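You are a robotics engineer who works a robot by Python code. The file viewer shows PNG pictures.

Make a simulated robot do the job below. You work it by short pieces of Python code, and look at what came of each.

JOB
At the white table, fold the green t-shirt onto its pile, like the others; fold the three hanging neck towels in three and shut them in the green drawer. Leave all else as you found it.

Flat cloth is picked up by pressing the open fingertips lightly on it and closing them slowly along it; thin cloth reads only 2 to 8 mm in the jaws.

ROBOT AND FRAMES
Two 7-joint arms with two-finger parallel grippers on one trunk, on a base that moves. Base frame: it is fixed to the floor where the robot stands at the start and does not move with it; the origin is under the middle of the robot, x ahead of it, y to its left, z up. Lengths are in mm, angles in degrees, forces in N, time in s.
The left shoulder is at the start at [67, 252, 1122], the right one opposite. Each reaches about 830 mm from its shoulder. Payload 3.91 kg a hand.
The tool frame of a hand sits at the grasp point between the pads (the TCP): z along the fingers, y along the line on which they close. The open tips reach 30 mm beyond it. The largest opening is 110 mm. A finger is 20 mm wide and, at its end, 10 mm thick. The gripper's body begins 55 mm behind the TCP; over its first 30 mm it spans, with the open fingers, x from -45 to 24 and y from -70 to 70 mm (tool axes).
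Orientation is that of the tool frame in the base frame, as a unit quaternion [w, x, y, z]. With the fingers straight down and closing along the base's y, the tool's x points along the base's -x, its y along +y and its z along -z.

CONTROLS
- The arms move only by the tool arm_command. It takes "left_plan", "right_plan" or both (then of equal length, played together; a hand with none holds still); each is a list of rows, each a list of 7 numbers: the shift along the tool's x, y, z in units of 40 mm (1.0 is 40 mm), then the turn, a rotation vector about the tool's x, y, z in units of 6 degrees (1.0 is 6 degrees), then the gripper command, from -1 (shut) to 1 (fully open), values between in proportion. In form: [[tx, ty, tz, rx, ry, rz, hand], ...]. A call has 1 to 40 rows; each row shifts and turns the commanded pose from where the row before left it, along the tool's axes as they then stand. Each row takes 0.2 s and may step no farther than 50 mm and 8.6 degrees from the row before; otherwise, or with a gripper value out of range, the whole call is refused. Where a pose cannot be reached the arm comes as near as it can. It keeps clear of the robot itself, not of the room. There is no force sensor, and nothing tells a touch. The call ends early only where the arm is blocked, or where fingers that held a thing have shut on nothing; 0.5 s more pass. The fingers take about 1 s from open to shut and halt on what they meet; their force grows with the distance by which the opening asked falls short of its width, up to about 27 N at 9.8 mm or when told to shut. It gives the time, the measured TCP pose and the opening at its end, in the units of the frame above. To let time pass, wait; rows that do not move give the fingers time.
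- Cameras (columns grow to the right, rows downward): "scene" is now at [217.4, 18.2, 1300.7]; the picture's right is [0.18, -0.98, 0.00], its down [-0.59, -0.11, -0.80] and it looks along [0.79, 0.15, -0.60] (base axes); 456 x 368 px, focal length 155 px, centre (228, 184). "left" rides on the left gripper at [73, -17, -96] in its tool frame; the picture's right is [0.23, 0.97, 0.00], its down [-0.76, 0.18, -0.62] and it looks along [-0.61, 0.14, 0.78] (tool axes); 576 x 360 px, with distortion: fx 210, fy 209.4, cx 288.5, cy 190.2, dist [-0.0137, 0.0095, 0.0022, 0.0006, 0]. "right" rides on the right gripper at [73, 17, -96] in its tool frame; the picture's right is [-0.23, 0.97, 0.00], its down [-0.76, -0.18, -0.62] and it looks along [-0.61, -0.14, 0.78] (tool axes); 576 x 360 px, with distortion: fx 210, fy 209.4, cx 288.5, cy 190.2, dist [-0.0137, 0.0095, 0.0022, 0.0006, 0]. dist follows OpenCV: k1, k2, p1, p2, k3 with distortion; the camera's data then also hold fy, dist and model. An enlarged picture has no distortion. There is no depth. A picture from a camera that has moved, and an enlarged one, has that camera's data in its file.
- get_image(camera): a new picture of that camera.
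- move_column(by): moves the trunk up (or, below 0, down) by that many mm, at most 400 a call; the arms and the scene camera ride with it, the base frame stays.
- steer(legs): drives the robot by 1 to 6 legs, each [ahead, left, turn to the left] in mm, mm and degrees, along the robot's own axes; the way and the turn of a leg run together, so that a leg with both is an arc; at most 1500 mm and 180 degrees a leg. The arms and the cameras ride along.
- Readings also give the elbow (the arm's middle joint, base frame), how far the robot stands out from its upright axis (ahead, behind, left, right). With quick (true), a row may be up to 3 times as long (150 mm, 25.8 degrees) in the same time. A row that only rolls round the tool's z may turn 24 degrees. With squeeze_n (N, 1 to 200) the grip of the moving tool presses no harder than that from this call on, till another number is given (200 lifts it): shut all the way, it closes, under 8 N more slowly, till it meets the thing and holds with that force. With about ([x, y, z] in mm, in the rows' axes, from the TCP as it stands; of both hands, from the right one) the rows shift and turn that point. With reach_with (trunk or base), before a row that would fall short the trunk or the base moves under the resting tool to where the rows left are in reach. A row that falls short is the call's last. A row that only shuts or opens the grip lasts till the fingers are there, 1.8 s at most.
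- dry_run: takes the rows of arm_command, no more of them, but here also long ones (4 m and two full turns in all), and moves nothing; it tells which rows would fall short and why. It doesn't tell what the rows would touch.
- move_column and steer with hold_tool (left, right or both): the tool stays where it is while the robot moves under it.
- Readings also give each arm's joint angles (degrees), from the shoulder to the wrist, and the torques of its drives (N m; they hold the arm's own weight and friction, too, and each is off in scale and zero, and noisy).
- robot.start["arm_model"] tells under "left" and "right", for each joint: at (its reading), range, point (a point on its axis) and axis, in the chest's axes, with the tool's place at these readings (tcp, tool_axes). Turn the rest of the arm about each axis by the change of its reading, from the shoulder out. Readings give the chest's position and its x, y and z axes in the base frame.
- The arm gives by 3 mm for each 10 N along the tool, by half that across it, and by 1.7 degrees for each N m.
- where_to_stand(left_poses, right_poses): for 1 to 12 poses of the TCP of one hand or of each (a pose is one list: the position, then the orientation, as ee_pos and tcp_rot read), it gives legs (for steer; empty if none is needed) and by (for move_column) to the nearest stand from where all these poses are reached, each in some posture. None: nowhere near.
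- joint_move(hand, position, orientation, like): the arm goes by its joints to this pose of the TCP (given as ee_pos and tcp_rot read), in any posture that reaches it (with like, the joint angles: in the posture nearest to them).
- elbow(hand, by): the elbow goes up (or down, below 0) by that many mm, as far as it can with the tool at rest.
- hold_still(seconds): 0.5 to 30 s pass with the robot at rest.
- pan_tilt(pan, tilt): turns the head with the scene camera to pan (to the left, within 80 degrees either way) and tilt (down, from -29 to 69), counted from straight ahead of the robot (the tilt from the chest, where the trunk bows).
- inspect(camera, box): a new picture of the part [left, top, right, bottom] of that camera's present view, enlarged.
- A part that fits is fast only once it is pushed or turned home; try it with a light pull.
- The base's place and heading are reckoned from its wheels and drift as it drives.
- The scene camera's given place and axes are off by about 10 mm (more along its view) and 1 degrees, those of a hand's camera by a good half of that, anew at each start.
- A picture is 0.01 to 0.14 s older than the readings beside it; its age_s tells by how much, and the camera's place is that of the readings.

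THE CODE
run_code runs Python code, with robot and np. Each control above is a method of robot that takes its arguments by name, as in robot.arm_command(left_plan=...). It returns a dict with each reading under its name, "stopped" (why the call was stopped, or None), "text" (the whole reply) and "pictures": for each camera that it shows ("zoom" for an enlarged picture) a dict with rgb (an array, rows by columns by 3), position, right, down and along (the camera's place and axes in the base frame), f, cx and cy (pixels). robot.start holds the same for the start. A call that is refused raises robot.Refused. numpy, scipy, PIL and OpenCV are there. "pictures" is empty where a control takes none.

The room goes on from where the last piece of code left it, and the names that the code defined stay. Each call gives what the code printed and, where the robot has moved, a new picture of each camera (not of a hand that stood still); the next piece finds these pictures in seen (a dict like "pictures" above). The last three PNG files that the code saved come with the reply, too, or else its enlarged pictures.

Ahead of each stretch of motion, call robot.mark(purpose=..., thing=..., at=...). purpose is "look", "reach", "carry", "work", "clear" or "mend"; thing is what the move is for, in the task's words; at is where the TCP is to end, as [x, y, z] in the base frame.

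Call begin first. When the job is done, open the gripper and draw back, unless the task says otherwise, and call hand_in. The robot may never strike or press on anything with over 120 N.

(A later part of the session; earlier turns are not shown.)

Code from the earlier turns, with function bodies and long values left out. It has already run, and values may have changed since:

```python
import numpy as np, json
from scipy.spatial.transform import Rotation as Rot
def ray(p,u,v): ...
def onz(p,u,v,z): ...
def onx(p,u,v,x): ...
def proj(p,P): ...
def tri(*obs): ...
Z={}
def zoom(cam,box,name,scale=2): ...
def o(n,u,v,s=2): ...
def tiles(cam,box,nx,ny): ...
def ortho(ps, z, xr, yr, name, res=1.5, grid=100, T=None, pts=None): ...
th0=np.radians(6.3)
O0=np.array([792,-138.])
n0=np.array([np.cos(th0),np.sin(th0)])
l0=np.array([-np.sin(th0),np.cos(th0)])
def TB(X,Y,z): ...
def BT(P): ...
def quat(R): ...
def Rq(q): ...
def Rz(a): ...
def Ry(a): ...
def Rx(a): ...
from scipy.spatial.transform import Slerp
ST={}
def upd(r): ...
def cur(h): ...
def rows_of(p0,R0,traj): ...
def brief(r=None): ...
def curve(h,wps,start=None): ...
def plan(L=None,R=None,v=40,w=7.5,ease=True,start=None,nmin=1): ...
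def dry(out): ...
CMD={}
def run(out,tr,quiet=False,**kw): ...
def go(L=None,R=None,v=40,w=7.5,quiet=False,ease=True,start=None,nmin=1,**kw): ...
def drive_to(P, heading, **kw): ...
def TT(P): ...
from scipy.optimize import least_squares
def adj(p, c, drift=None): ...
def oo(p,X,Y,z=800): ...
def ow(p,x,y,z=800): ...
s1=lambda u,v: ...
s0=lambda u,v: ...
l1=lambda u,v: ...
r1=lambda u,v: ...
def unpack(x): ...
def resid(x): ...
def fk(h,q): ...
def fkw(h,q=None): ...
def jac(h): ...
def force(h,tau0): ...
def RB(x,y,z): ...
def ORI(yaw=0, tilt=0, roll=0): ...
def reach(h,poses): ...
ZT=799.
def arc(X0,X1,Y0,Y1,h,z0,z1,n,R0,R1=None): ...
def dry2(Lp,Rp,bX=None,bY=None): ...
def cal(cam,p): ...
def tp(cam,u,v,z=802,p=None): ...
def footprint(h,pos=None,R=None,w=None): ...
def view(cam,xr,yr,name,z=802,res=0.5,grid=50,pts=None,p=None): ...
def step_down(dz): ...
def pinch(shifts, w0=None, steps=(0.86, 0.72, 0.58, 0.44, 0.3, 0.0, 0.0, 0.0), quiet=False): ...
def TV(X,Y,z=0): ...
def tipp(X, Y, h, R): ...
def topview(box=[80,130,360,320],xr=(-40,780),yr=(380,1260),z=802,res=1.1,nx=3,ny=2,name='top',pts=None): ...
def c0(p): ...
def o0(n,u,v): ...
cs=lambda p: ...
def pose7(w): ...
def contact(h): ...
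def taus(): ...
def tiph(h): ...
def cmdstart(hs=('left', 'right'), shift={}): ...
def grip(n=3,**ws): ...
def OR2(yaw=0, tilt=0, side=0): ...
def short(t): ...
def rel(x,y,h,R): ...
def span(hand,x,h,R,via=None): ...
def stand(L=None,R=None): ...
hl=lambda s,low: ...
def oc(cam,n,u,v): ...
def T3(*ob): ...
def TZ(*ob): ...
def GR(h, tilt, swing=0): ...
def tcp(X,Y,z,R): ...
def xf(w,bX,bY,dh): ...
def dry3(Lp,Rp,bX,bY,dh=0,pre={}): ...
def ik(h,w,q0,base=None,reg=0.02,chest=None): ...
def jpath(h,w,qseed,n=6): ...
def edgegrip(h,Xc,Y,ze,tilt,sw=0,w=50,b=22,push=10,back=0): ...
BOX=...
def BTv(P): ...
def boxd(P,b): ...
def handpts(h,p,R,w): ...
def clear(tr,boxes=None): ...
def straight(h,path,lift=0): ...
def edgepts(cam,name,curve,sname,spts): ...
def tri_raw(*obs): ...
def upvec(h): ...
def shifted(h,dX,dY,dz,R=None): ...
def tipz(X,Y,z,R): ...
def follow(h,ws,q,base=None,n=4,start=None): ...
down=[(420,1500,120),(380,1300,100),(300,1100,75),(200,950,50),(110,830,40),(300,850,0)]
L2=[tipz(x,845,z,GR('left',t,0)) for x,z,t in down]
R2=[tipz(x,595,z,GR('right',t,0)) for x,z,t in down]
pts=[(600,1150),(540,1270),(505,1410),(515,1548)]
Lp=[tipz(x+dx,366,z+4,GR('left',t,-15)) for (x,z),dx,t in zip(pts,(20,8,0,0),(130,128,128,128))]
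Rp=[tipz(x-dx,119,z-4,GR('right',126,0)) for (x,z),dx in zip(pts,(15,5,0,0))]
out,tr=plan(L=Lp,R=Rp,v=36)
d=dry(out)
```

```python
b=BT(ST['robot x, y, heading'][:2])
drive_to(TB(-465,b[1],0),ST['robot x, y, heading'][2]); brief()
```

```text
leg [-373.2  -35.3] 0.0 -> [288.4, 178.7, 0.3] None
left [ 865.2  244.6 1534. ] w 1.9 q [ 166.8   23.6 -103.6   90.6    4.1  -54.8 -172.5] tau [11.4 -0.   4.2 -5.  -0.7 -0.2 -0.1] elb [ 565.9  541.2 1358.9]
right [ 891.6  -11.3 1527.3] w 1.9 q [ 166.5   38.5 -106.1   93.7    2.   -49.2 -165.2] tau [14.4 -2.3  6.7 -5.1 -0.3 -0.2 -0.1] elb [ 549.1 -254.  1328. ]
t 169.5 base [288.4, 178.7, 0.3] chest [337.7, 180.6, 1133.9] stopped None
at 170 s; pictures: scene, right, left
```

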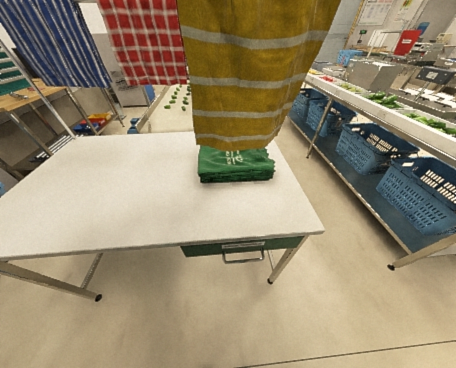

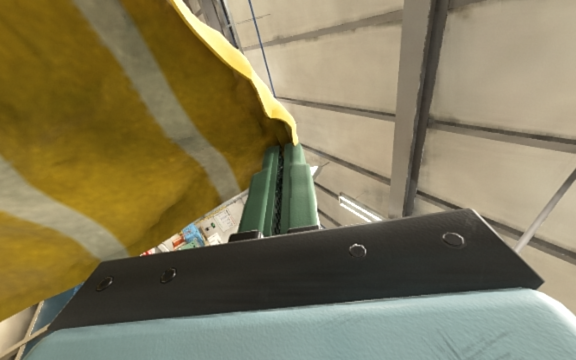

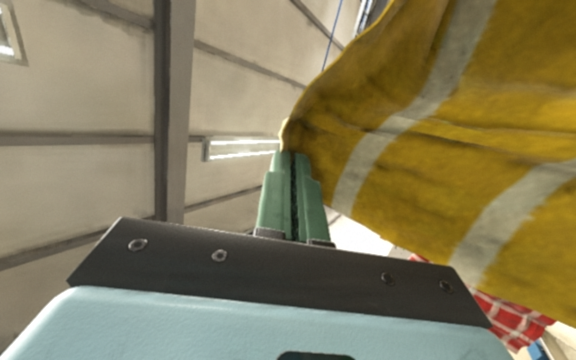

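```python
robot.mark(purpose='carry',thing='yellow neck towel: lay it on the table',at=list(map(float,TB(40,815,850))))
drive_to(TB(-400,725,0),6.3); print(BT(ST['robot x, y, heading'][:2]),ST['robot x, y, heading'])
for h in('left','right'): print(h,tiph(h),ST[h+'_gripper_width'])
zoom('scene',[160,0,340,190],'a')
```

```text
leg [ 47.2 358.1] 6.0 -> [316.1, 543.7, 6.1] None
[-398.2  729.8] [316.1, 543.7, 6.1]
left [200.4 785.9 752.8] 1.9
right [225.3 537.6 745.6] 1.9
at 174 s; pictures: scene, right, left, a.png
```

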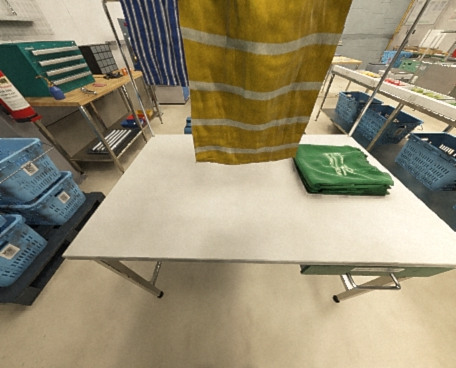

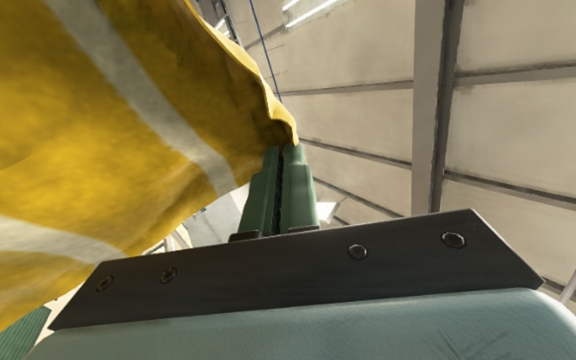

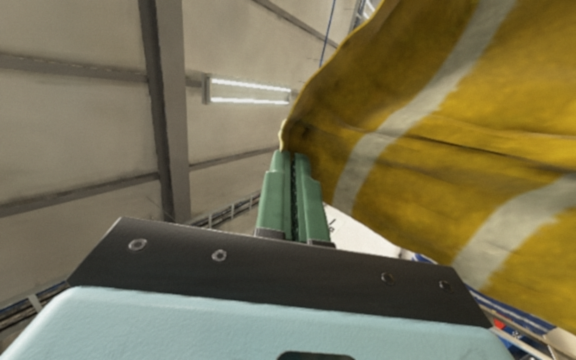

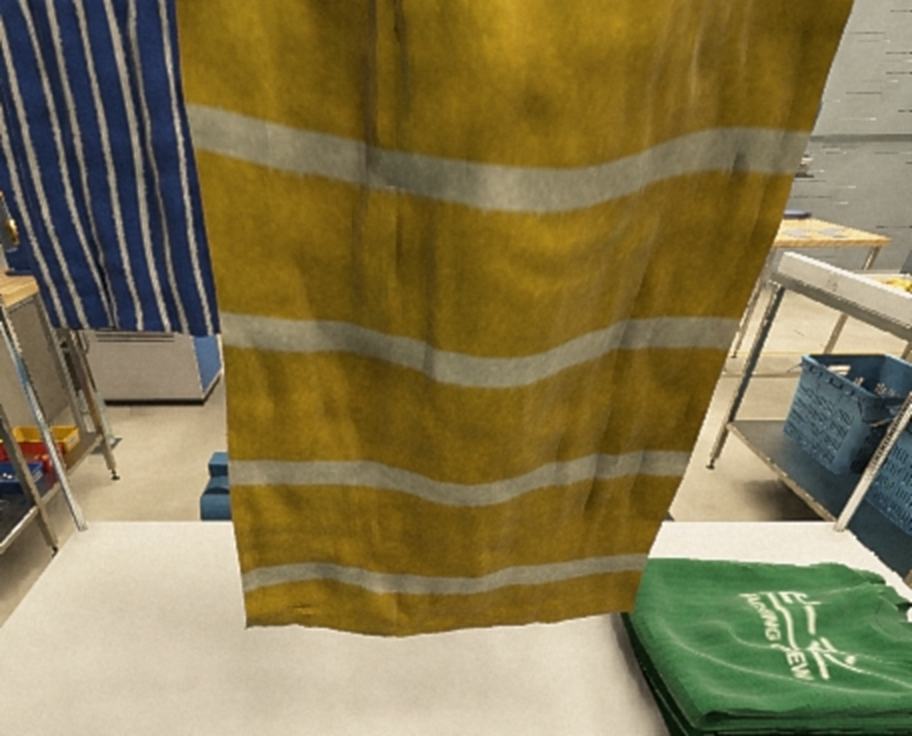

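```python
def onX(ob,X):
    o_,d=ray(*ob); s=(X-BT(o_)[0])/(d[:2]@n0); return BT(o_+s*d)
print(onX(oc('scene','a',246,628),225),onX(oc('scene','a',634,610),245))
down=[(325,670,120),(348,560,112),(345,440,102),(335,335,90),(230,222,72),(120,112,52),(38,26,40)]
Lp=[tipp(x,816,h,GR('left',t,-15*max(0,1-i/3))) for i,(x,h,t) in enumerate(down)]; Rp=[tipp(x,564,h,GR('right',t,0)) for x,h,t in down]
out,tr=plan(L=Lp,R=Rp,v=34); d=dry(out); print(len(out['left']),d,clear(tr))
if 'every row' in d:
    run(out,tr); _=topview(box=[110,120,350,280],xr=(-60,600),yr=(400,1000),res=0.9,nx=2,ny=2)
```

```text
[225.  836.9 971.9] [245.  507.3 973.3]
27 every row is in reach {'left:table': (18, 26), 'right:table': (18, 26)}
left err [ 0.1  0.7 -0.2] ang 0.1
right err [ 1.   1.  -0.3] ang 0.4
left [721.2 675.8 847.8] w 1.9 q [ 119.4   21.7 -119.8  132.4   34.7  -87.3 -147.6] tau [11.3  0.1  4.7  1.4 -0.7 -0.2 -0.1] elb [ 659.1  937.9 1118.9]
right [749.7 425.6 847.7] w 1.9 q [ 123.6   38.3 -127.9  139.6   26.2  -79.9 -152.5] tau [14.   1.5  5.8  1.  -0.3 -0.1 -0.1] elb [ 702.2  146.9 1135. ]
t 181.6 base [316.1, 543.9, 6.1] chest [362.7, 552.6, 1134.3] stopped None
at 182 s; pictures: scene, right, left, top.png
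```

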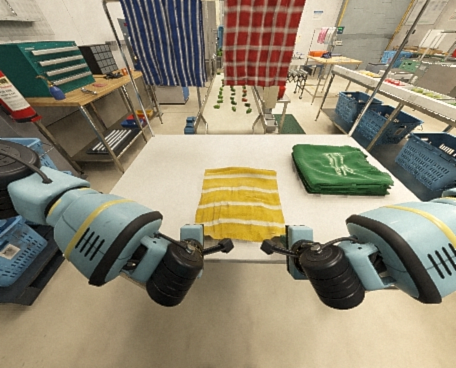

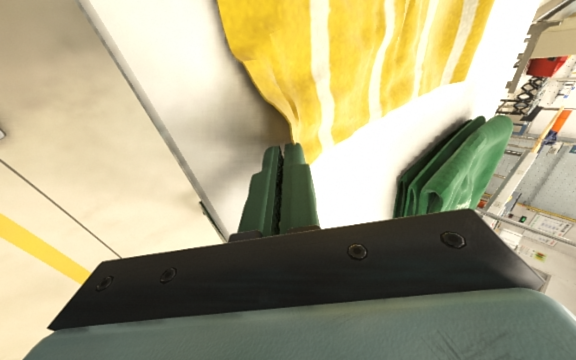

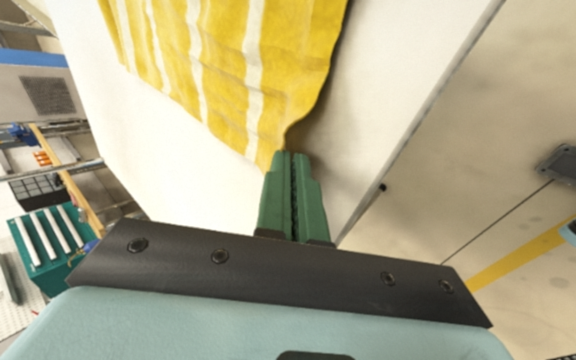

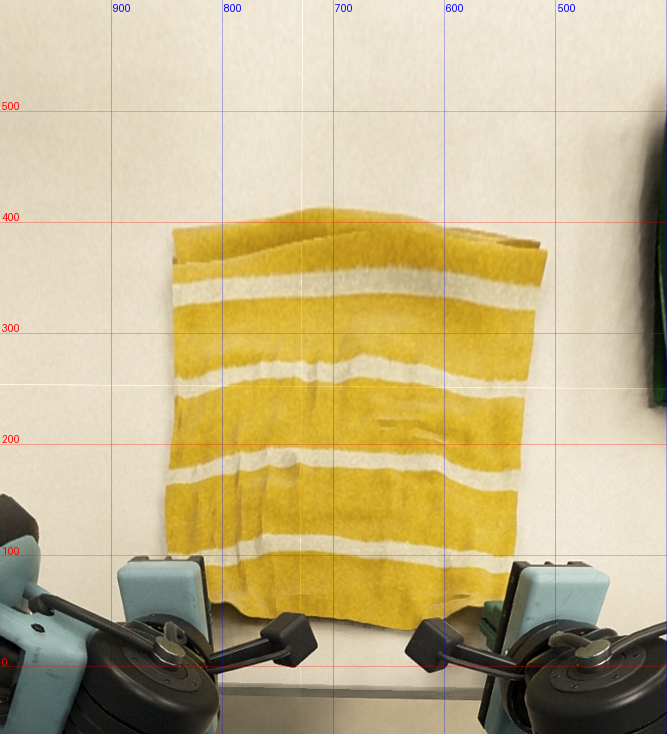

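```python
def GO(h,tilt,yaw=0): 
    s=1 if h=='left' else -1
    return OR2(-90*s+yaw,tilt,0)
def YW(h,a,tilt):  # a: 90 inner .. 180 away .. 270 outer
    return OR2(a if h=='left' else -a,tilt,0)
robot.mark(purpose='clear',thing='yellow neck towel',at=list(map(float,TB(80,900,960))))
grip(2,left=22,right=22)
Lp=[tipp(5,816,48,YW('left',90,40))+(26,),tipp(20,850,110,YW('left',130,35)),tipp(60,900,140,YW('left',200,20)),tipp(90,930,150,YW('left',270,5))+(44,)]
Rp=[tipp(5,564,48,YW('right',90,40))+(26,),tipp(20,550,110,YW('right',130,42)),tipp(60,530,140,YW('right',200,50)),tipp(100,520,140,YW('right',270,55))+(44,)]
out,tr=plan(L=Lp,R=Rp,v=30,w=8.3); d=dry(out); print(len(out['left']),d,clear(tr))
if 'every row' in d:
    run(out,tr)
    _=topview(box=[150,140,320,280],xr=(-60,480),yr=(450,930),res=0.6,nx=2,ny=2)
    robot.mark(purpose='reach',thing='green drawer handle',at=list(map(float,TB(-58,272,703))))
    drive_to(TB(-770,480,0),6.3); print(BT(ST['robot x, y, heading'][:2]),ST['robot x, y, heading'])
```

```text
25 right hand would fall short: row 2, 3, 4, 5 (row 2: joint 4 at its end (1 is at the shoulder); short by 19.0 mm and 1.0 degrees; another posture of the arm reaches the last pose; with reach_with the robot looks for a place from which the rows are in reach) {'left:table': (19, 0), 'right:table': (19, 0)}
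at 183 s; pictures: scene, right, left
```

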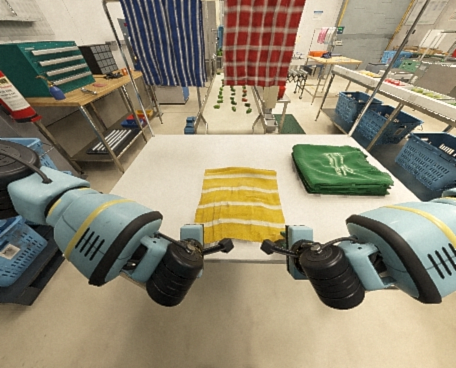

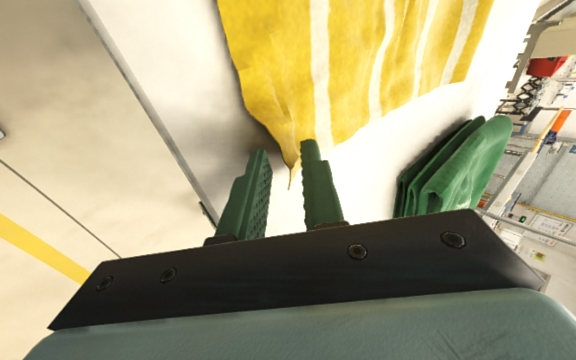

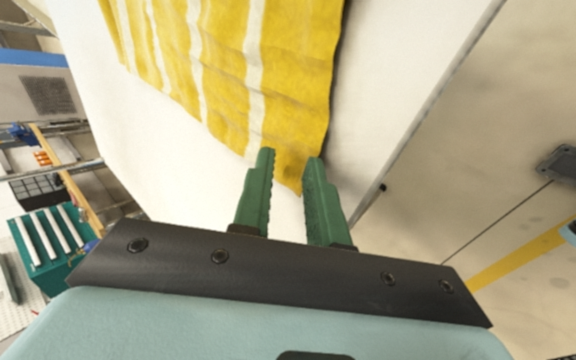

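```python
Lp=[tipp(20,816,56,YW('left',90,34))+(28,),tipp(40,850,110,YW('left',130,28)),tipp(70,900,140,YW('left',200,15)),tipp(90,930,150,YW('left',270,5))+(44,)]
Rp=[tipp(20,562,56,YW('right',90,33))+(28,),tipp(50,550,110,YW('right',130,35)),tipp(100,530,140,YW('right',200,45)),tipp(140,520,140,YW('right',270,55))+(44,)]
out,tr=plan(L=Lp,R=Rp,v=30,w=8.3); d=dry(out); print(len(out['left']),d,clear(tr))
if 'every row' in d:
    run(out,tr)
    _=topview(box=[150,140,320,280],xr=(-60,480),yr=(450,930),res=0.6,nx=2,ny=2)
    robot.mark(purpose='reach',thing='green drawer handle',at=list(map(float,TB(-58,272,703))))
    drive_to(TB(-770,480,0),6.3); print(BT(ST['robot x, y, heading'][:2]),ST['robot x, y, heading'])
```

```text
25 every row is in reach {'left:table': (25, 0), 'right:table': (25, 0)}
left err [0.5 0.  0.2] ang 0.3
right err [ 0.5  0.2 -0.1] ang 0.5
left [777.3 796.  979.1] w 44.0 q [119.1  44.9 -83.7 111.4  89.  -94.3 -23.7] tau [11.9 -1.2  5.8  0.  -0.2 -0.  -0.1] elb [ 585.  1046.  1133.1]
right [850.2 391.7 956.1] w 44.0 q [102.6  55.1 -85.6 134.7  23.7 -81.8  -6.4] tau [12.1  2.6  7.1  0.1 -0.8  0.1 -0. ] elb [ 642.    71.9 1070.1]
t 187.9 base [316.1, 544.0, 6.1] chest [362.9, 552.7, 1133.6] stopped None
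leg [-371.4 -250.8] 0.20000000000000018 -> [-18.0, 260.3, 6.1] None
[-761.4  484.8] [-18.0, 260.3, 6.1]
at 191 s; pictures: scene, right, left, top.png
```

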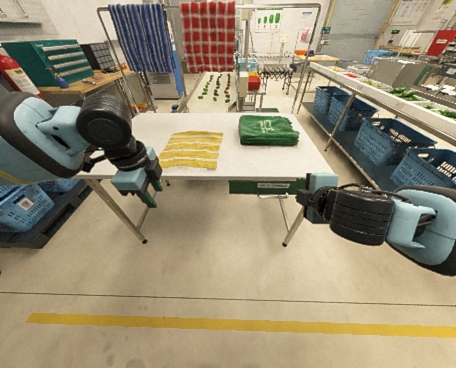

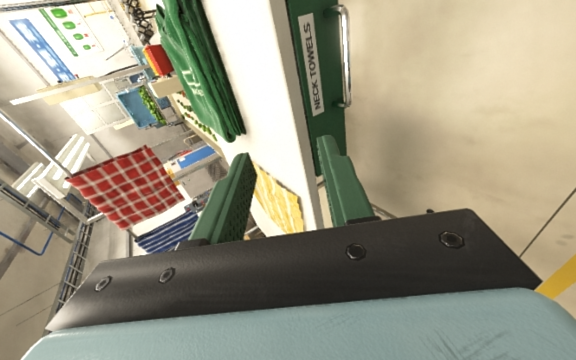

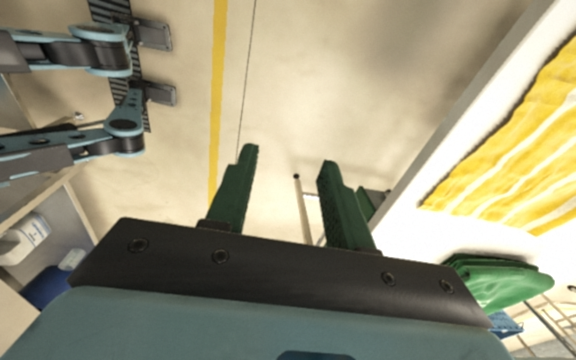

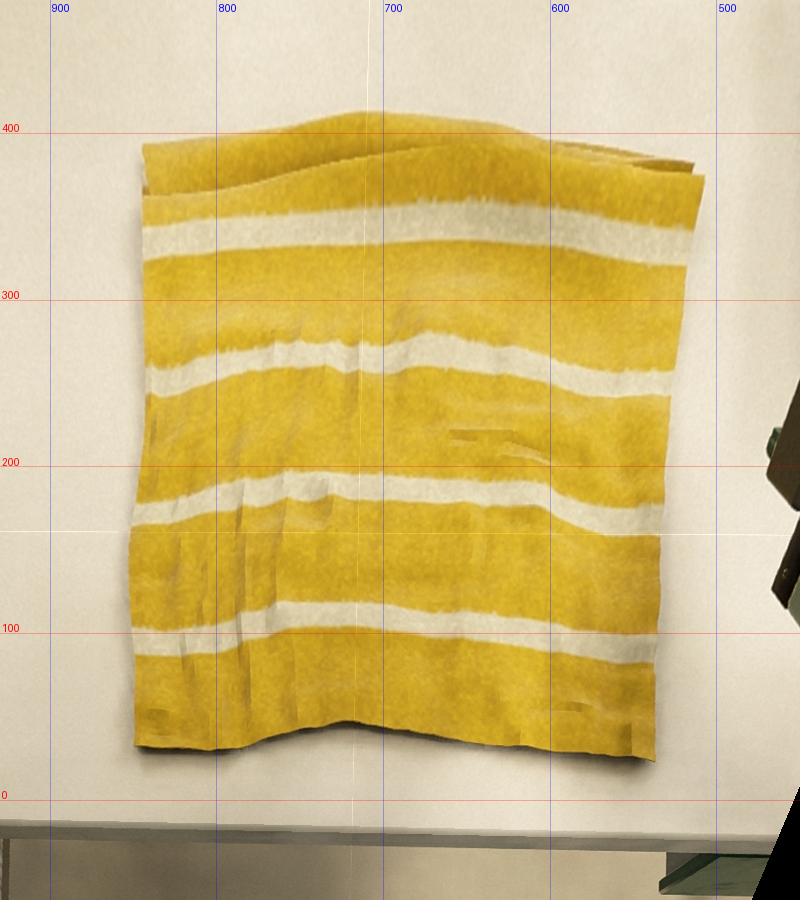

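```python
zoom('scene',[220,160,345,215],'d1');zoom('scene',[55,155,180,215],'d2');zoom('right',[270,0,390,130],'d3')
```

```text
at 191 s; pictures: d1.png, d2.png, d3.png
```

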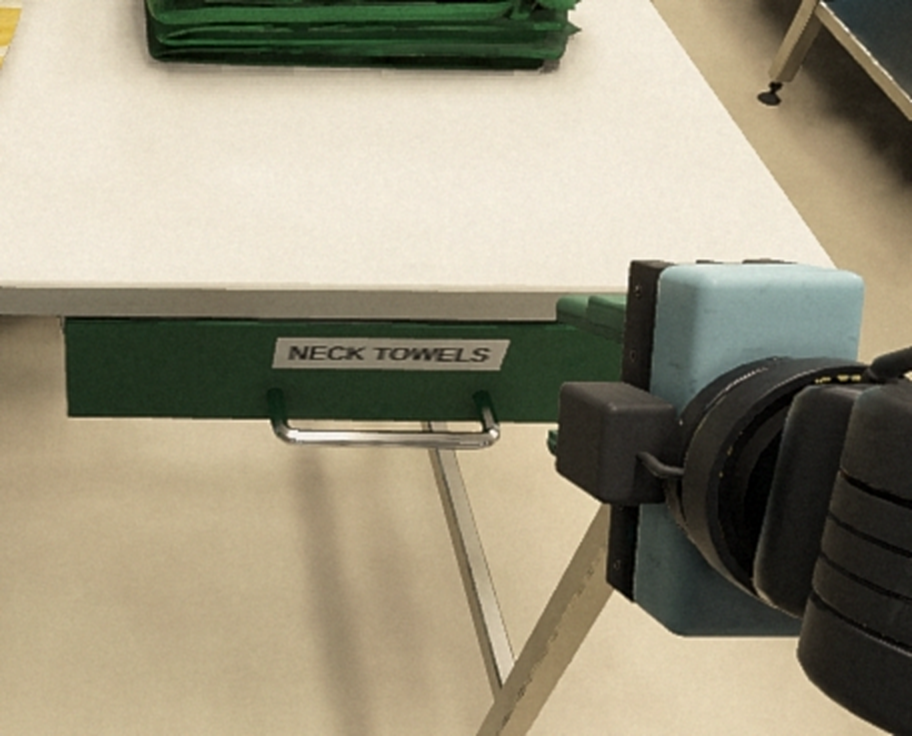

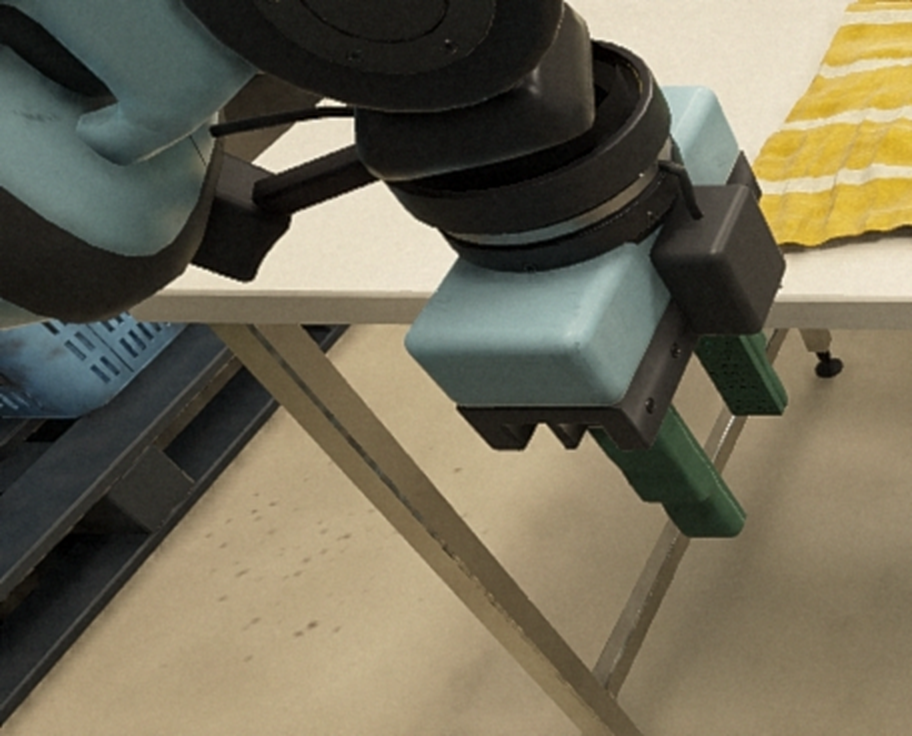

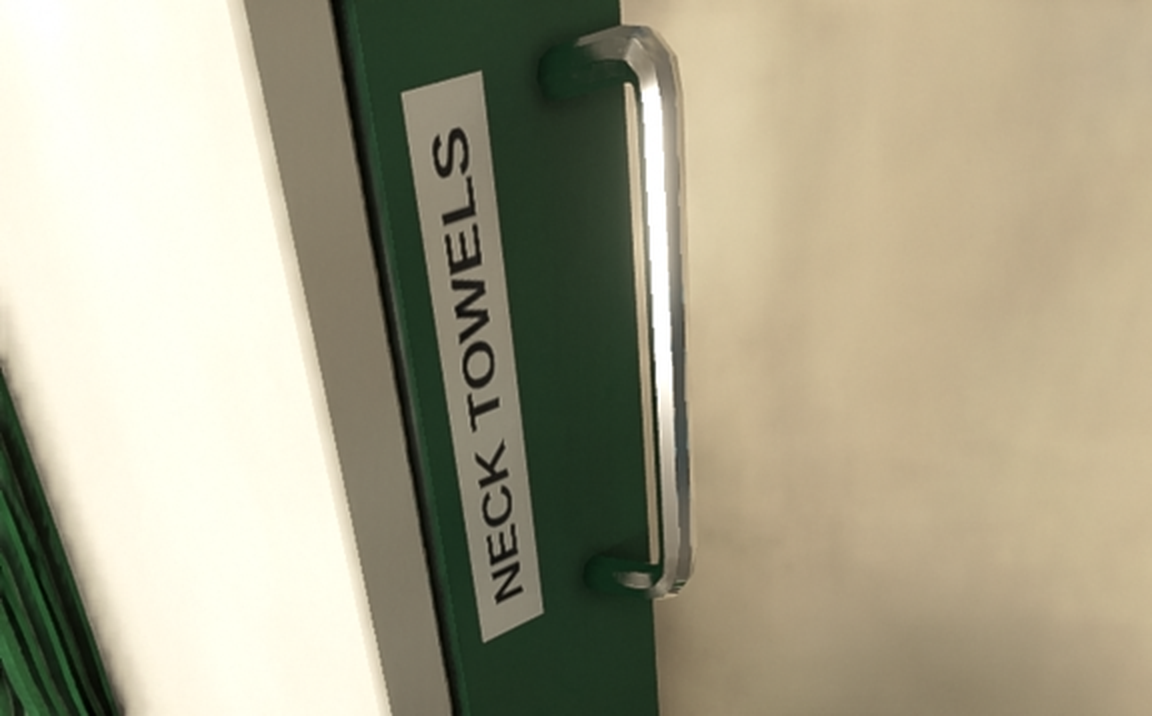

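```python
def ez(cam,n,u,v,z=ZT): return onz(*oc(cam,n,u,v),z)
E=[ez('scene','d2',170,290),ez('scene','d2',400,295),ez('scene','d2',900,302),ez('scene','d1',5,287),ez('scene','d1',300,290),ez('scene','d1',600,294)]
Rg=[ez('scene','d1',652,0),ez('scene','d1',830,260)]
print([BT(e) for e in E],[BT(e) for e in Rg])
print('hand cam edge',BT(ez('right','d3',244,0)),BT(ez('right','d3',392,715)))
def register(E,Rg=None,Lg=None):
    global O0,th0,n0,l0
    P=np.array([e[:2] for e in E]); c=P.mean(0); d=np.linalg.svd(P-c)[2][0]; d=d*np.sign(d@l0)
    n=np.array([d[1],-d[0]]); 
    x0=c@n+19
    if Rg: y0=np.mean([e[:2]@d for e in Rg])+2
    elif Lg: y0=np.mean([e[:2]@d for e in Lg])-1237
    else: y0=c@d-(c-O0)@l0
    old=BT(ST['robot x, y, heading'][:2])
    O0=x0*n+y0*d; n0=n; l0=d; th0=np.arctan2(n[1],n[0]); print('table heading',round(np.degrees(th0),2),'base was',old,'is',BT(ST['robot x, y, heading'][:2]))
register(E,Rg)
print('label',TZ(oc('scene','d1',272,367),oc('right','d3',543,613)),TZ(oc('scene','d1',503,370),oc('right','d3',481,71)))
print('bar ends',TZ(oc('scene','d1',285,435),oc('right','d3',675,578)),TZ(oc('scene','d1',490,439),oc('right','d3',655,58)))
print('bases',TZ(oc('scene','d1',275,396),oc('right','d3',600,575)),TZ(oc('scene','d1',482,400),oc('right','d3',558,73)))
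```

```text
[array([   1.4, 1189.8,  799. ]), array([  -4.9, 1037.3,  799. ]), array([-14.6, 714.4, 799. ]), array([-19.6, 519. , 799. ]), array([-24.1, 334.8, 799. ]), array([-29.5, 150.1, 799. ])] [array([336.4, -16.8, 799. ]), array([  1.1,  -6.3, 799. ])]
hand cam edge [-17.3 162.5 799. ] [-13.3 348.  799. ]
table heading 4.64 base was [-761.4  484.8] is [-759.9  467.2]
label (array([ -8.5, 344.9, 724. ]), [3.7, 3.7]) (array([-14.4, 192.8, 730.2]), [3.5, 3.5])
bar ends (array([-45.6, 337. , 696.5]), [3.3, 3.3]) (array([-43.8, 199.7, 694.6]), [3.8, 3.8])
bases (array([-11.4, 340. , 698.1]), [3.6, 3.6]) (array([-11.4, 197.9, 698.5]), [4.5, 4.5])
at 191 s; pictures: none, as the robot has not moved
```

```python
def shift_frame(dX=0,dY=0,dth=0,about=(0,270)):
    global O0,th0,n0,l0
    A=TB(about[0]+dX,about[1]+dY,0)[:2]; th0+=np.radians(dth); n0=np.array([np.cos(th0),np.sin(th0)]); l0=np.array([-n0[1],n0[0]])
    O0=A-about[0]*n0-about[1]*l0
shift_frame(dX=9,dY=-2,dth=0.15)
BOX['drawer']=((-21,400),(59,484),(672,768))
Rp=[tcp(-200,272,830,GO('right',66))+(40,),tcp(-125,271,712,GO('right',80))+(38,)]
out,tr=plan(R=Rp,v=38); d=dry(out); print(len(out['right']),d,clear(tr))
print(short(dry2(None,Rp+[tcp(-65,271,700,GO('right',80)),tcp(-250,271,700,GO('right',80)),tcp(-400,271,700,GO('right',70)),tcp(-460,271,700,GO('right',60))])))
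if 'every row' in d:
    run(out,tr); zoom('right',[150,0,450,230],'d4')
```

```text
9 every row is in reach {}
OK
right err [-0.   0.3  0.1] ang 0.1
left [441.5 508.2 979.3] w 44.0 q [119.1  44.9 -83.7 111.6  88.9 -94.3 -23.7] tau [12.1 -0.1  5.6 -0.2 -0.2  0.  -0.1] elb [ 250.1  758.1 1132.8]
right [639.8 114.8 712.1] w 37.8 q [ 76.5  31.6 -95.   75.3 -41.8 -56.1  32.6] tau [14.9  4.5  6.   2.6 -0.4 -0.5 -0.1] elb [ 309. -107.  924.]
t 193.3 base [-18.1, 260.1, 6.1] chest [27.3, 266.0, 1133.4] stopped None
at 193 s; pictures: scene, right, d4.png
```

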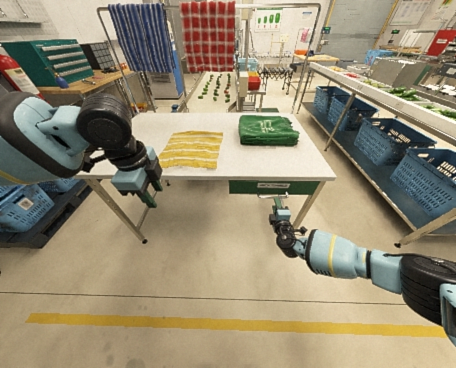

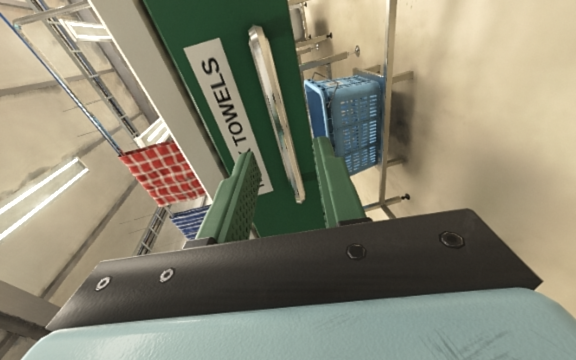

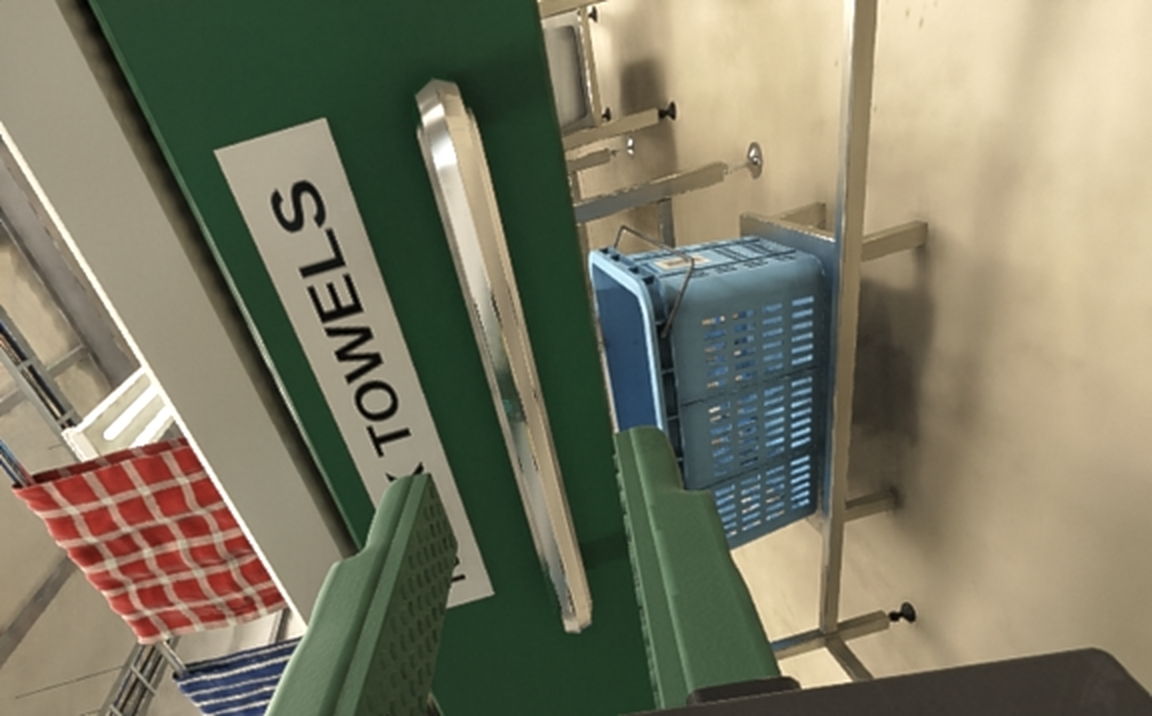

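```python
print('label R low',TZ(oc('right','d3',481,71),oc('right','d4',325,118)),'R up',TZ(oc('right','d3',402,93),oc('right','d4',215,151)),'L low',TZ(oc('right','d3',543,613),oc('right','d4',494,595)))
def bar(pairs,X0=-55,z0=700):
    def f(x):
        out=[]
        for ob in pairs:
            o_,d=ray(*ob); a=TB(x[0],0,x[1]); l=np.r_[l0,0]; nn=np.cross(d,l); out.append((a-o_)@nn/np.linalg.norm(nn))
        return out
    s=least_squares(f,[X0,z0]); return s.x,s.fun
print(bar([oc('right','d3',662,150),oc('right','d3',670,330),oc('right','d3',675,520),oc('right','d4',460,180),oc('right','d4',515,380),oc('right','d4',568,580)]))
```

```text
label R low (array([-18.4, 193.1, 730.2]), [0.6, 0.6]) R up (array([-18.9, 193.2, 758.3]), [0.6, 0.6]) L low (array([-19.6, 344.3, 730.3]), [0.3, 0.3])
(array([-57.6, 703.3]), array([-0.1,  0.3, -0.2, -0.5,  0.1,  0.3]))
at 193 s; pictures: none, as the robot has not moved
```

```python
go(R=[tcp(-63,269,704.3,GO('right',80))+(34,)],v=20,quiet=True)
grip(3,right=0); print('grip',ST['right_gripper_width'])
robot.mark(purpose='work',thing='green drawer: pull open',at=list(map(float,TB(-400,269,704))))
out,tr=plan(R=[tcp(-90,269,704.3,GO('right',80)),tcp(-323,269,704.3,GO('right',80))],v=22); print(dry(out))
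run(out,tr)
zoom('scene',[200,160,350,280],'d1')
```

```text
grip 11.9
every row is in reach
right err [ 8.  -2.4 -1.9] ang 0.6
left [443.1 507.7 978.4] w 44.0 q [119.   44.9 -83.7 111.6  88.9 -94.2 -23.7] tau [12.5 -0.8  5.6  0.4 -0.3 -0.  -0. ] elb [ 250.1  758.1 1132.8]
right [450.7  93.6 702.4] w 11.9 q [ 62.2  43.8 -99.7 105.  -52.7 -79.5  27.4] tau [ 8.4  1.6  4.3 10.7 -3.4 -0.4 -0.1] elb [ 236.  -174.9  907. ]
t 199.2 base [-18.1, 260.1, 6.1] chest [28.9, 264.9, 1133.8] stopped None
at 199 s; pictures: scene, right, d1.png
```

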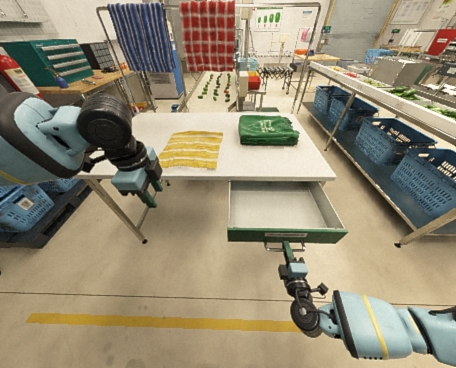

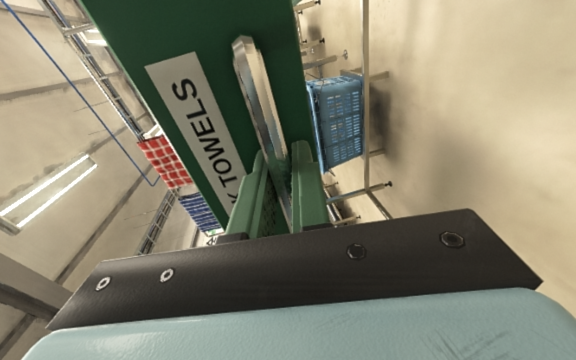

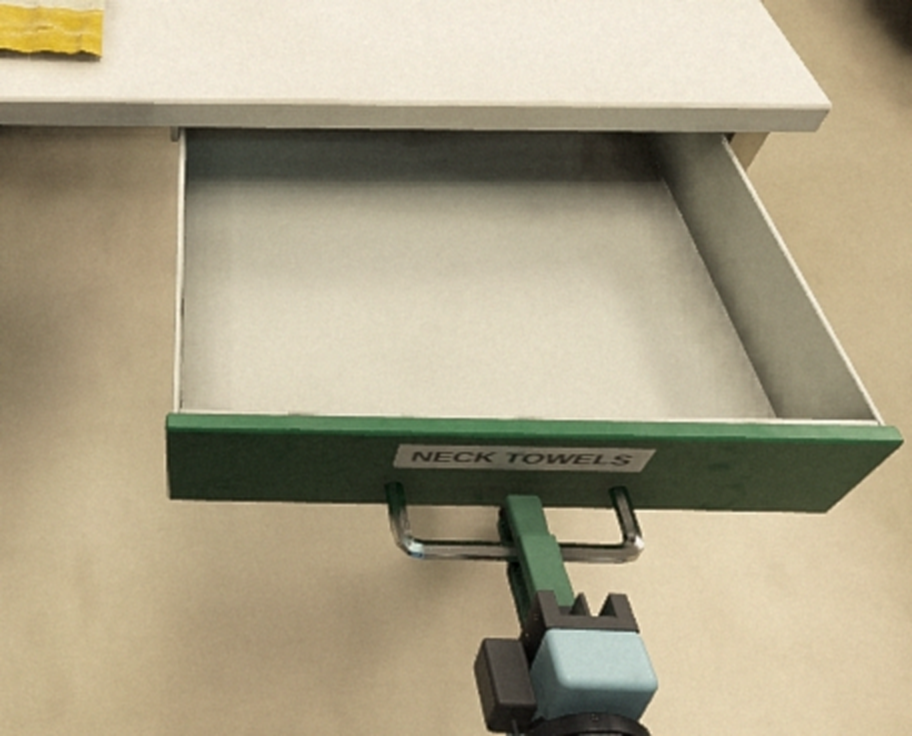

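```python
robot.mark(purpose='clear',thing='green drawer handle',at=list(map(float,TB(-300,300,960))))
st={'right':(CMD['right'][0],CMD['right'][1])}
go(R=[tcp(-314,269,704,GO('right',80))+(34,)],v=5,start=st,ease=False,quiet=True,nmin=2)
Rp=[tcp(-362,269,712,GO('right',76))+(38,),tcp(-370,275,810,GO('right',50)),tcp(-310,290,920,GO('right',20)),tcp(-270,300,970,GO('right',0))+(44,)]
BOX['drawer']=((-272,100),(59,484),(672,768)); BOX['handle']=((-316,-270),(195,345),(697,710))
out,tr=plan(R=Rp,v=34,w=8); d=dry(out); print(len(out['right']),d,clear(tr))
if 'every row' in d:
    run(out,tr); zoom('scene',[215,165,355,265],'d1'); zoom('right',[60,0,520,260],'d5')
```

```text
12 every row is in reach {'right:drawer': (27, 0), 'right:handle': (8, 0)}
right err [-1.5  0.8 -1.4] ang 0.6
left [441.5 508.  978.7] w 44.0 q [119.1  44.9 -83.7 111.6  88.9 -94.3 -23.7] tau [12.2  0.1  5.5 -0.1 -0.2 -0.  -0.1] elb [ 250.1  758.1 1132.8]
right [491.4 132.1 968.6] w 43.7 q [ 109.4   39.1  -73.   105.1   86.6 -103.4  -23.8] tau [17.2  1.5  7.1 -0.2  0.1  0.1  0.1] elb [ 365.  -139.9 1092. ]
t 202.7 base [-18.2, 260.1, 6.1] chest [27.4, 265.7, 1133.4] stopped None
at 203 s; pictures: scene, right, d1.png, d5.png
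```

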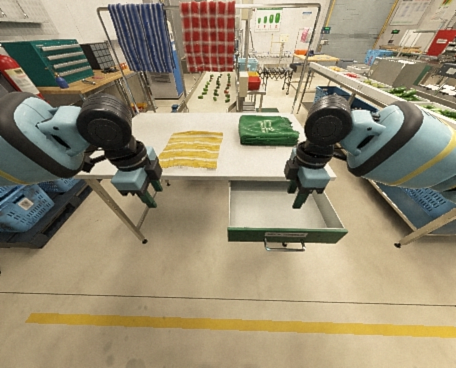

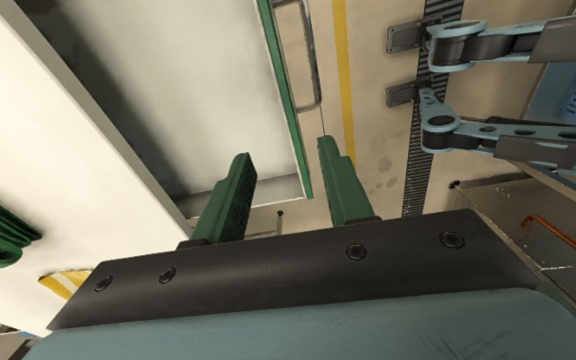

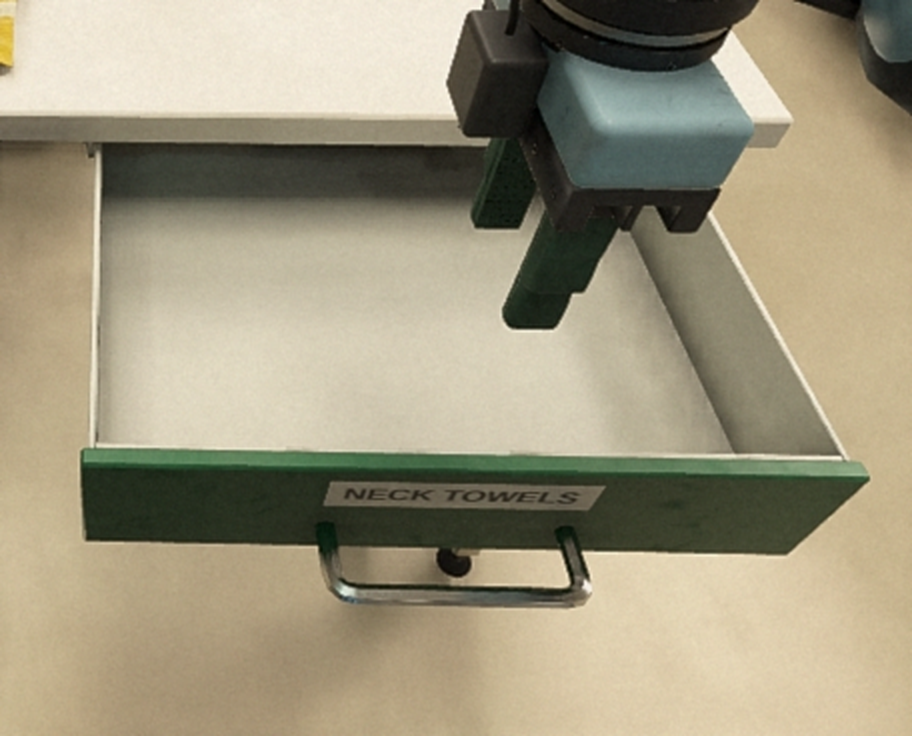

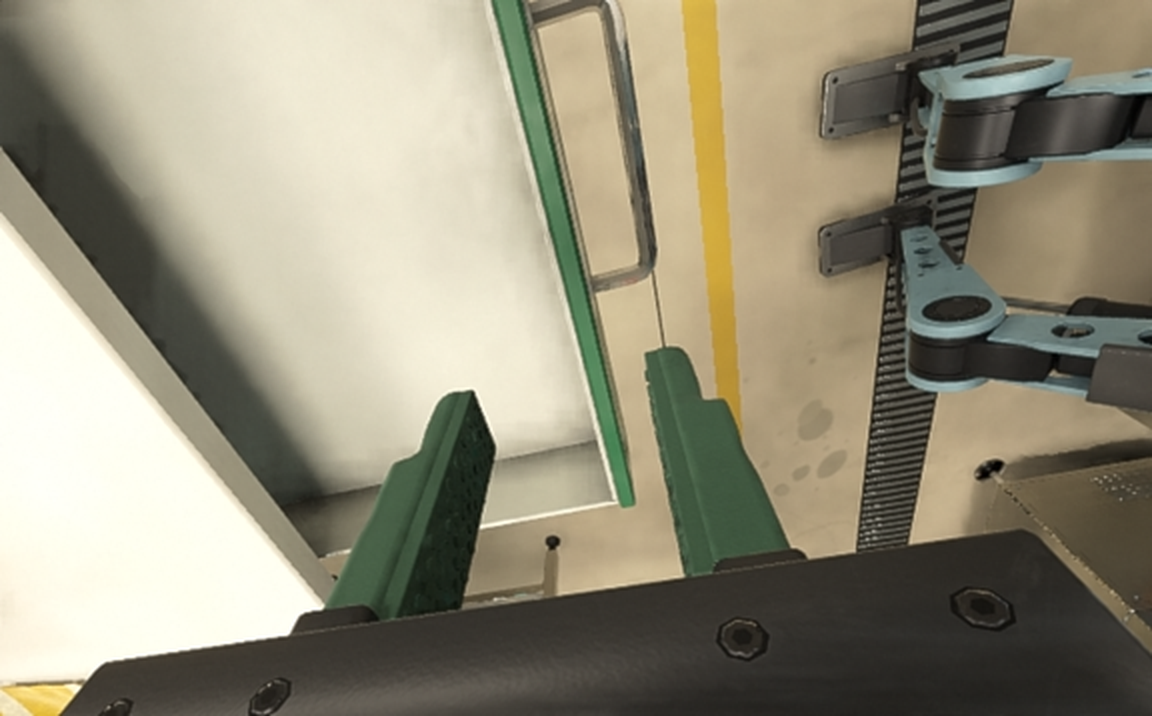

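```python
print('panel top-left front',TZ(oc('scene','d1',81,461),oc('right','d5',635,505)))
print('side top front L',TZ(oc('scene','d1',95,446),oc('right','d5',616,502)))
print('floor back-left',TZ(oc('scene','d1',103,198),oc('right','d5',281,509)))
for z in(680,690):
    print(z,'floor',BT(ez('right','d5',281,509,z)),BT(ez('right','d5',595,441,z)),BT(ez('right','d5',0,15,z)),'scene right',BT(ez('scene','d1',632,235,z)),BT(ez('scene','d1',735,454,z)),BT(ez('scene','d1',400,196,z)))
for z in(755,765):
    print(z,'top',BT(ez('right','d5',610,500,z)),BT(ez('right','d5',487,0,z)),BT(ez('right','d5',490,522,z)),'scene',BT(ez('scene','d1',843,458,z)),BT(ez('scene','d1',712,213,z)),BT(ez('scene','d1',98,300,z)))
print('table edge',BT(ez('right','d5',0,212)),BT(ez('right','d5',325,605)),BT(ez('scene','d1',100,116)),BT(ez('scene','d1',790,121)))
```

```text
panel top-left front (array([-271.1,  487. ,  760.5]), [0.2, 0.2])
side top front L (array([-259.1,  480.2,  759.5]), [1.6, 1.6])
floor back-left (array([ 45.8, 479. , 670.1]), [22.4, 22.4])
680 floor [ 67.  482.8 680. ] [-244.9  475.7  680. ] [ 14.5 128.8 680. ] scene right [-25.8  67.4 680. ] [-212.7   67.4  680. ] [ 12.5 238.8 680. ]
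690 floor [ 57.8 476.1 690. ] [-246.   469.2  690. ] [  6.6 131.4 690. ] scene right [-34.6  74.2 690. ] [-218.4   74.2  690. ] [  3.1 242.7 690. ]
755 top [-253.2  482.2  755. ] [-255.3  193.9  755. ] [-156.5  482.8  755. ] scene [-256.5   59.1  755. ] [-70.7  56.3 755. ] [-154.3  479.7  755. ]
765 top [-254.4  474.   765. ] [-256.4  195.   765. ] [-160.8  474.6  765. ] scene [-262.2   67.1  765. ] [-79.9  64.3 765. ] [-161.9  479.5  765. ]
table edge [-19.4 214.3 799. ] [-20.5 500.  799. ] [-26.7 480.6 799. ] [-23.6   2.8 799. ]
at 203 s; pictures: none, as the robot has not moved
```

```python
pa=cal('scene',Z['a']); fw=np.array(pa['along'])*[1,1,0]; fw/=np.linalg.norm(fw)
for D in(390,405,420):
    zs=[]
    for u,v in((190,122),(222,328),(230,472),(243,578),(246,628)):
        o_,d=ray(*oc('scene','a',u,v)); zs.append((o_+d*D/(d@fw))[2])
    print(D,np.array(zs),np.diff(zs))
robot.mark(purpose='reach',thing='yellow neck towel (first third line)',at=list(map(float,TB(230,820,832))))
drive_to(TB(-385,680,0),np.degrees(th0)); print(BT(ST['robot x, y, heading'][:2]),ST['robot x, y, heading'])
_=topview(box=[130,140,330,290],xr=(-60,480),yr=(430,930),res=0.6,nx=2,ny=2)
```

```text
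390 [1273.7 1191.7 1110.5 1030.4  984. ] [-82.  -81.1 -80.1 -46.4]
405 [1273.6 1188.4 1104.1 1020.9  972.7] [-85.2 -84.3 -83.2 -48.2]
420 [1273.5 1185.1 1097.8 1011.4  961.5] [-88.3 -87.4 -86.3 -50. ]
leg [385.9 204.6] -1.3075705846456849 -> [345.0, 508.3, 5.3] None
[-385.9  688. ] [345.0, 508.3, 5.3]
at 205 s; pictures: scene, right, left, top.png
```

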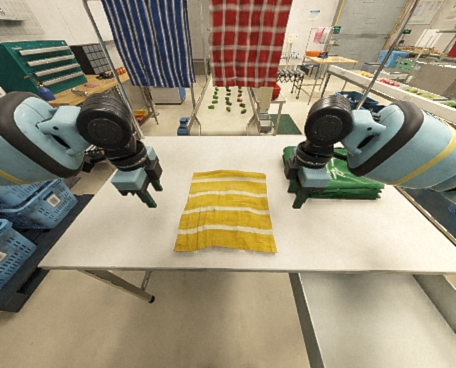

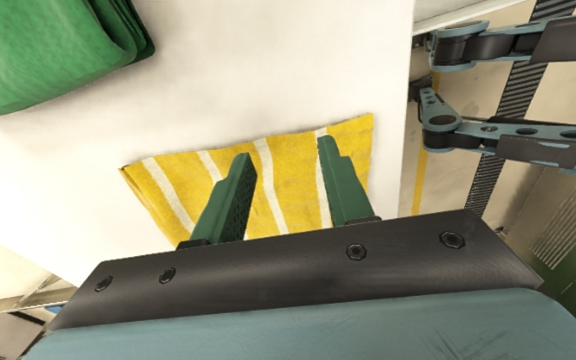

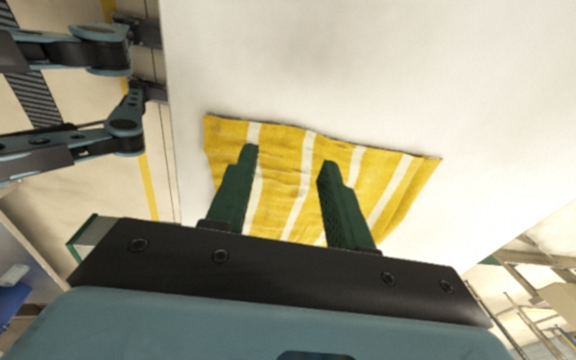

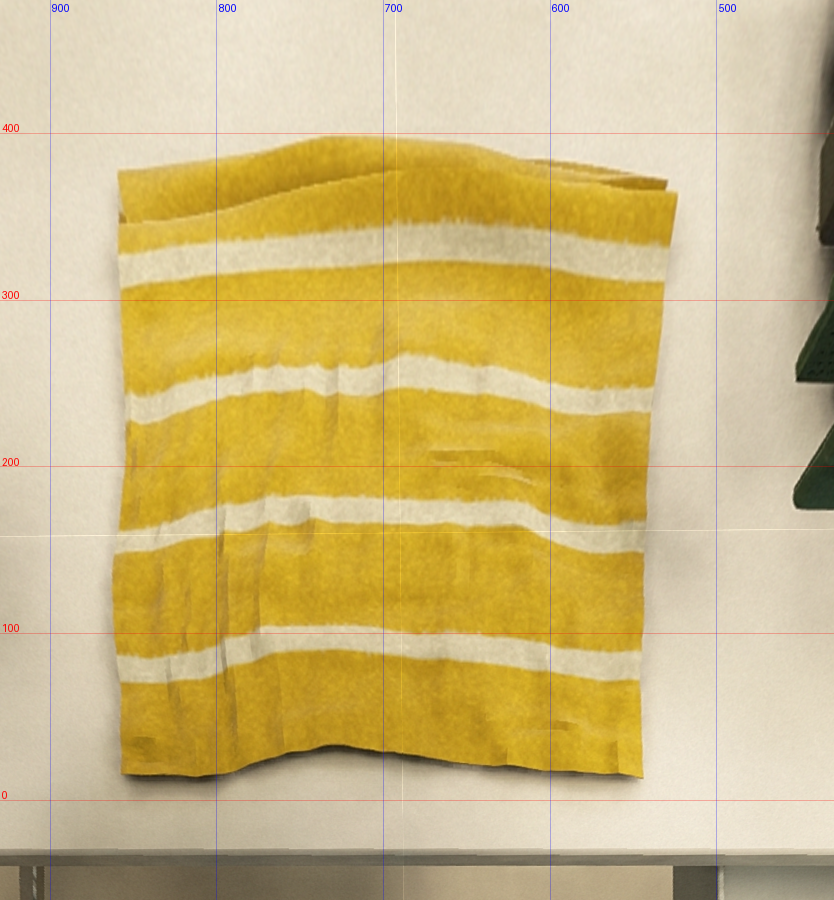

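```python
print('near edge by hand cams',tp('left',204,116,803),tp('right',373,113,803))
Lp=[tipp(170,870,80,GO('left',0))+(46,),tipp(208,836,26,GO('left',0))+(46,)]
Rp=[tipp(170,550,90,GO('right',0))+(46,),tipp(208,566,26,GO('right',0))+(46,)]
out,tr=plan(L=Lp,R=Rp,v=36); d=dry(out); print(len(out['left']),d,clear(tr))
if 'every row' in d:
    run(out,tr)
    _=view('left',(-30,330),(720,940),'vl',z=802,res=0.6,pts=footprint('left'))
    _=view('right',(-30,330),(470,690),'vr',z=802,res=0.6,pts=footprint('right'))
```

```text
near edge by hand cams [ 10.4 846.7 803. ] [ 14.6 542.3 803. ]
6 every row is in reach {'left:table': (26, 5), 'right:table': (25, 5)}
left err [-1.1 -0.8  0.3] ang 0.2
right err [-1.6 -1.1  0. ] ang 0.1
left [923.4 704.6 855.3] w 47.0 q [108.9  23.7 -89.1  73.8  82.7 -85.  -40.4] tau [15.2  0.1  5.   1.3 -0.3  0.1  0. ] elb [ 685.1  899.  1075. ]
right [945.4 435.2 855. ] w 46.7 q [102.5  21.6 -78.5  73.8  74.7 -91.3 -38.7] tau [19.6  1.9  6.8  0.7  0.1  0.1 -0. ] elb [ 749.2  196.  1044.9]
t 206.8 base [344.9, 508.3, 5.3] chest [390.0, 511.1, 1133.8] stopped None
at 207 s; pictures: scene, right, left, vl.png, vr.png
```

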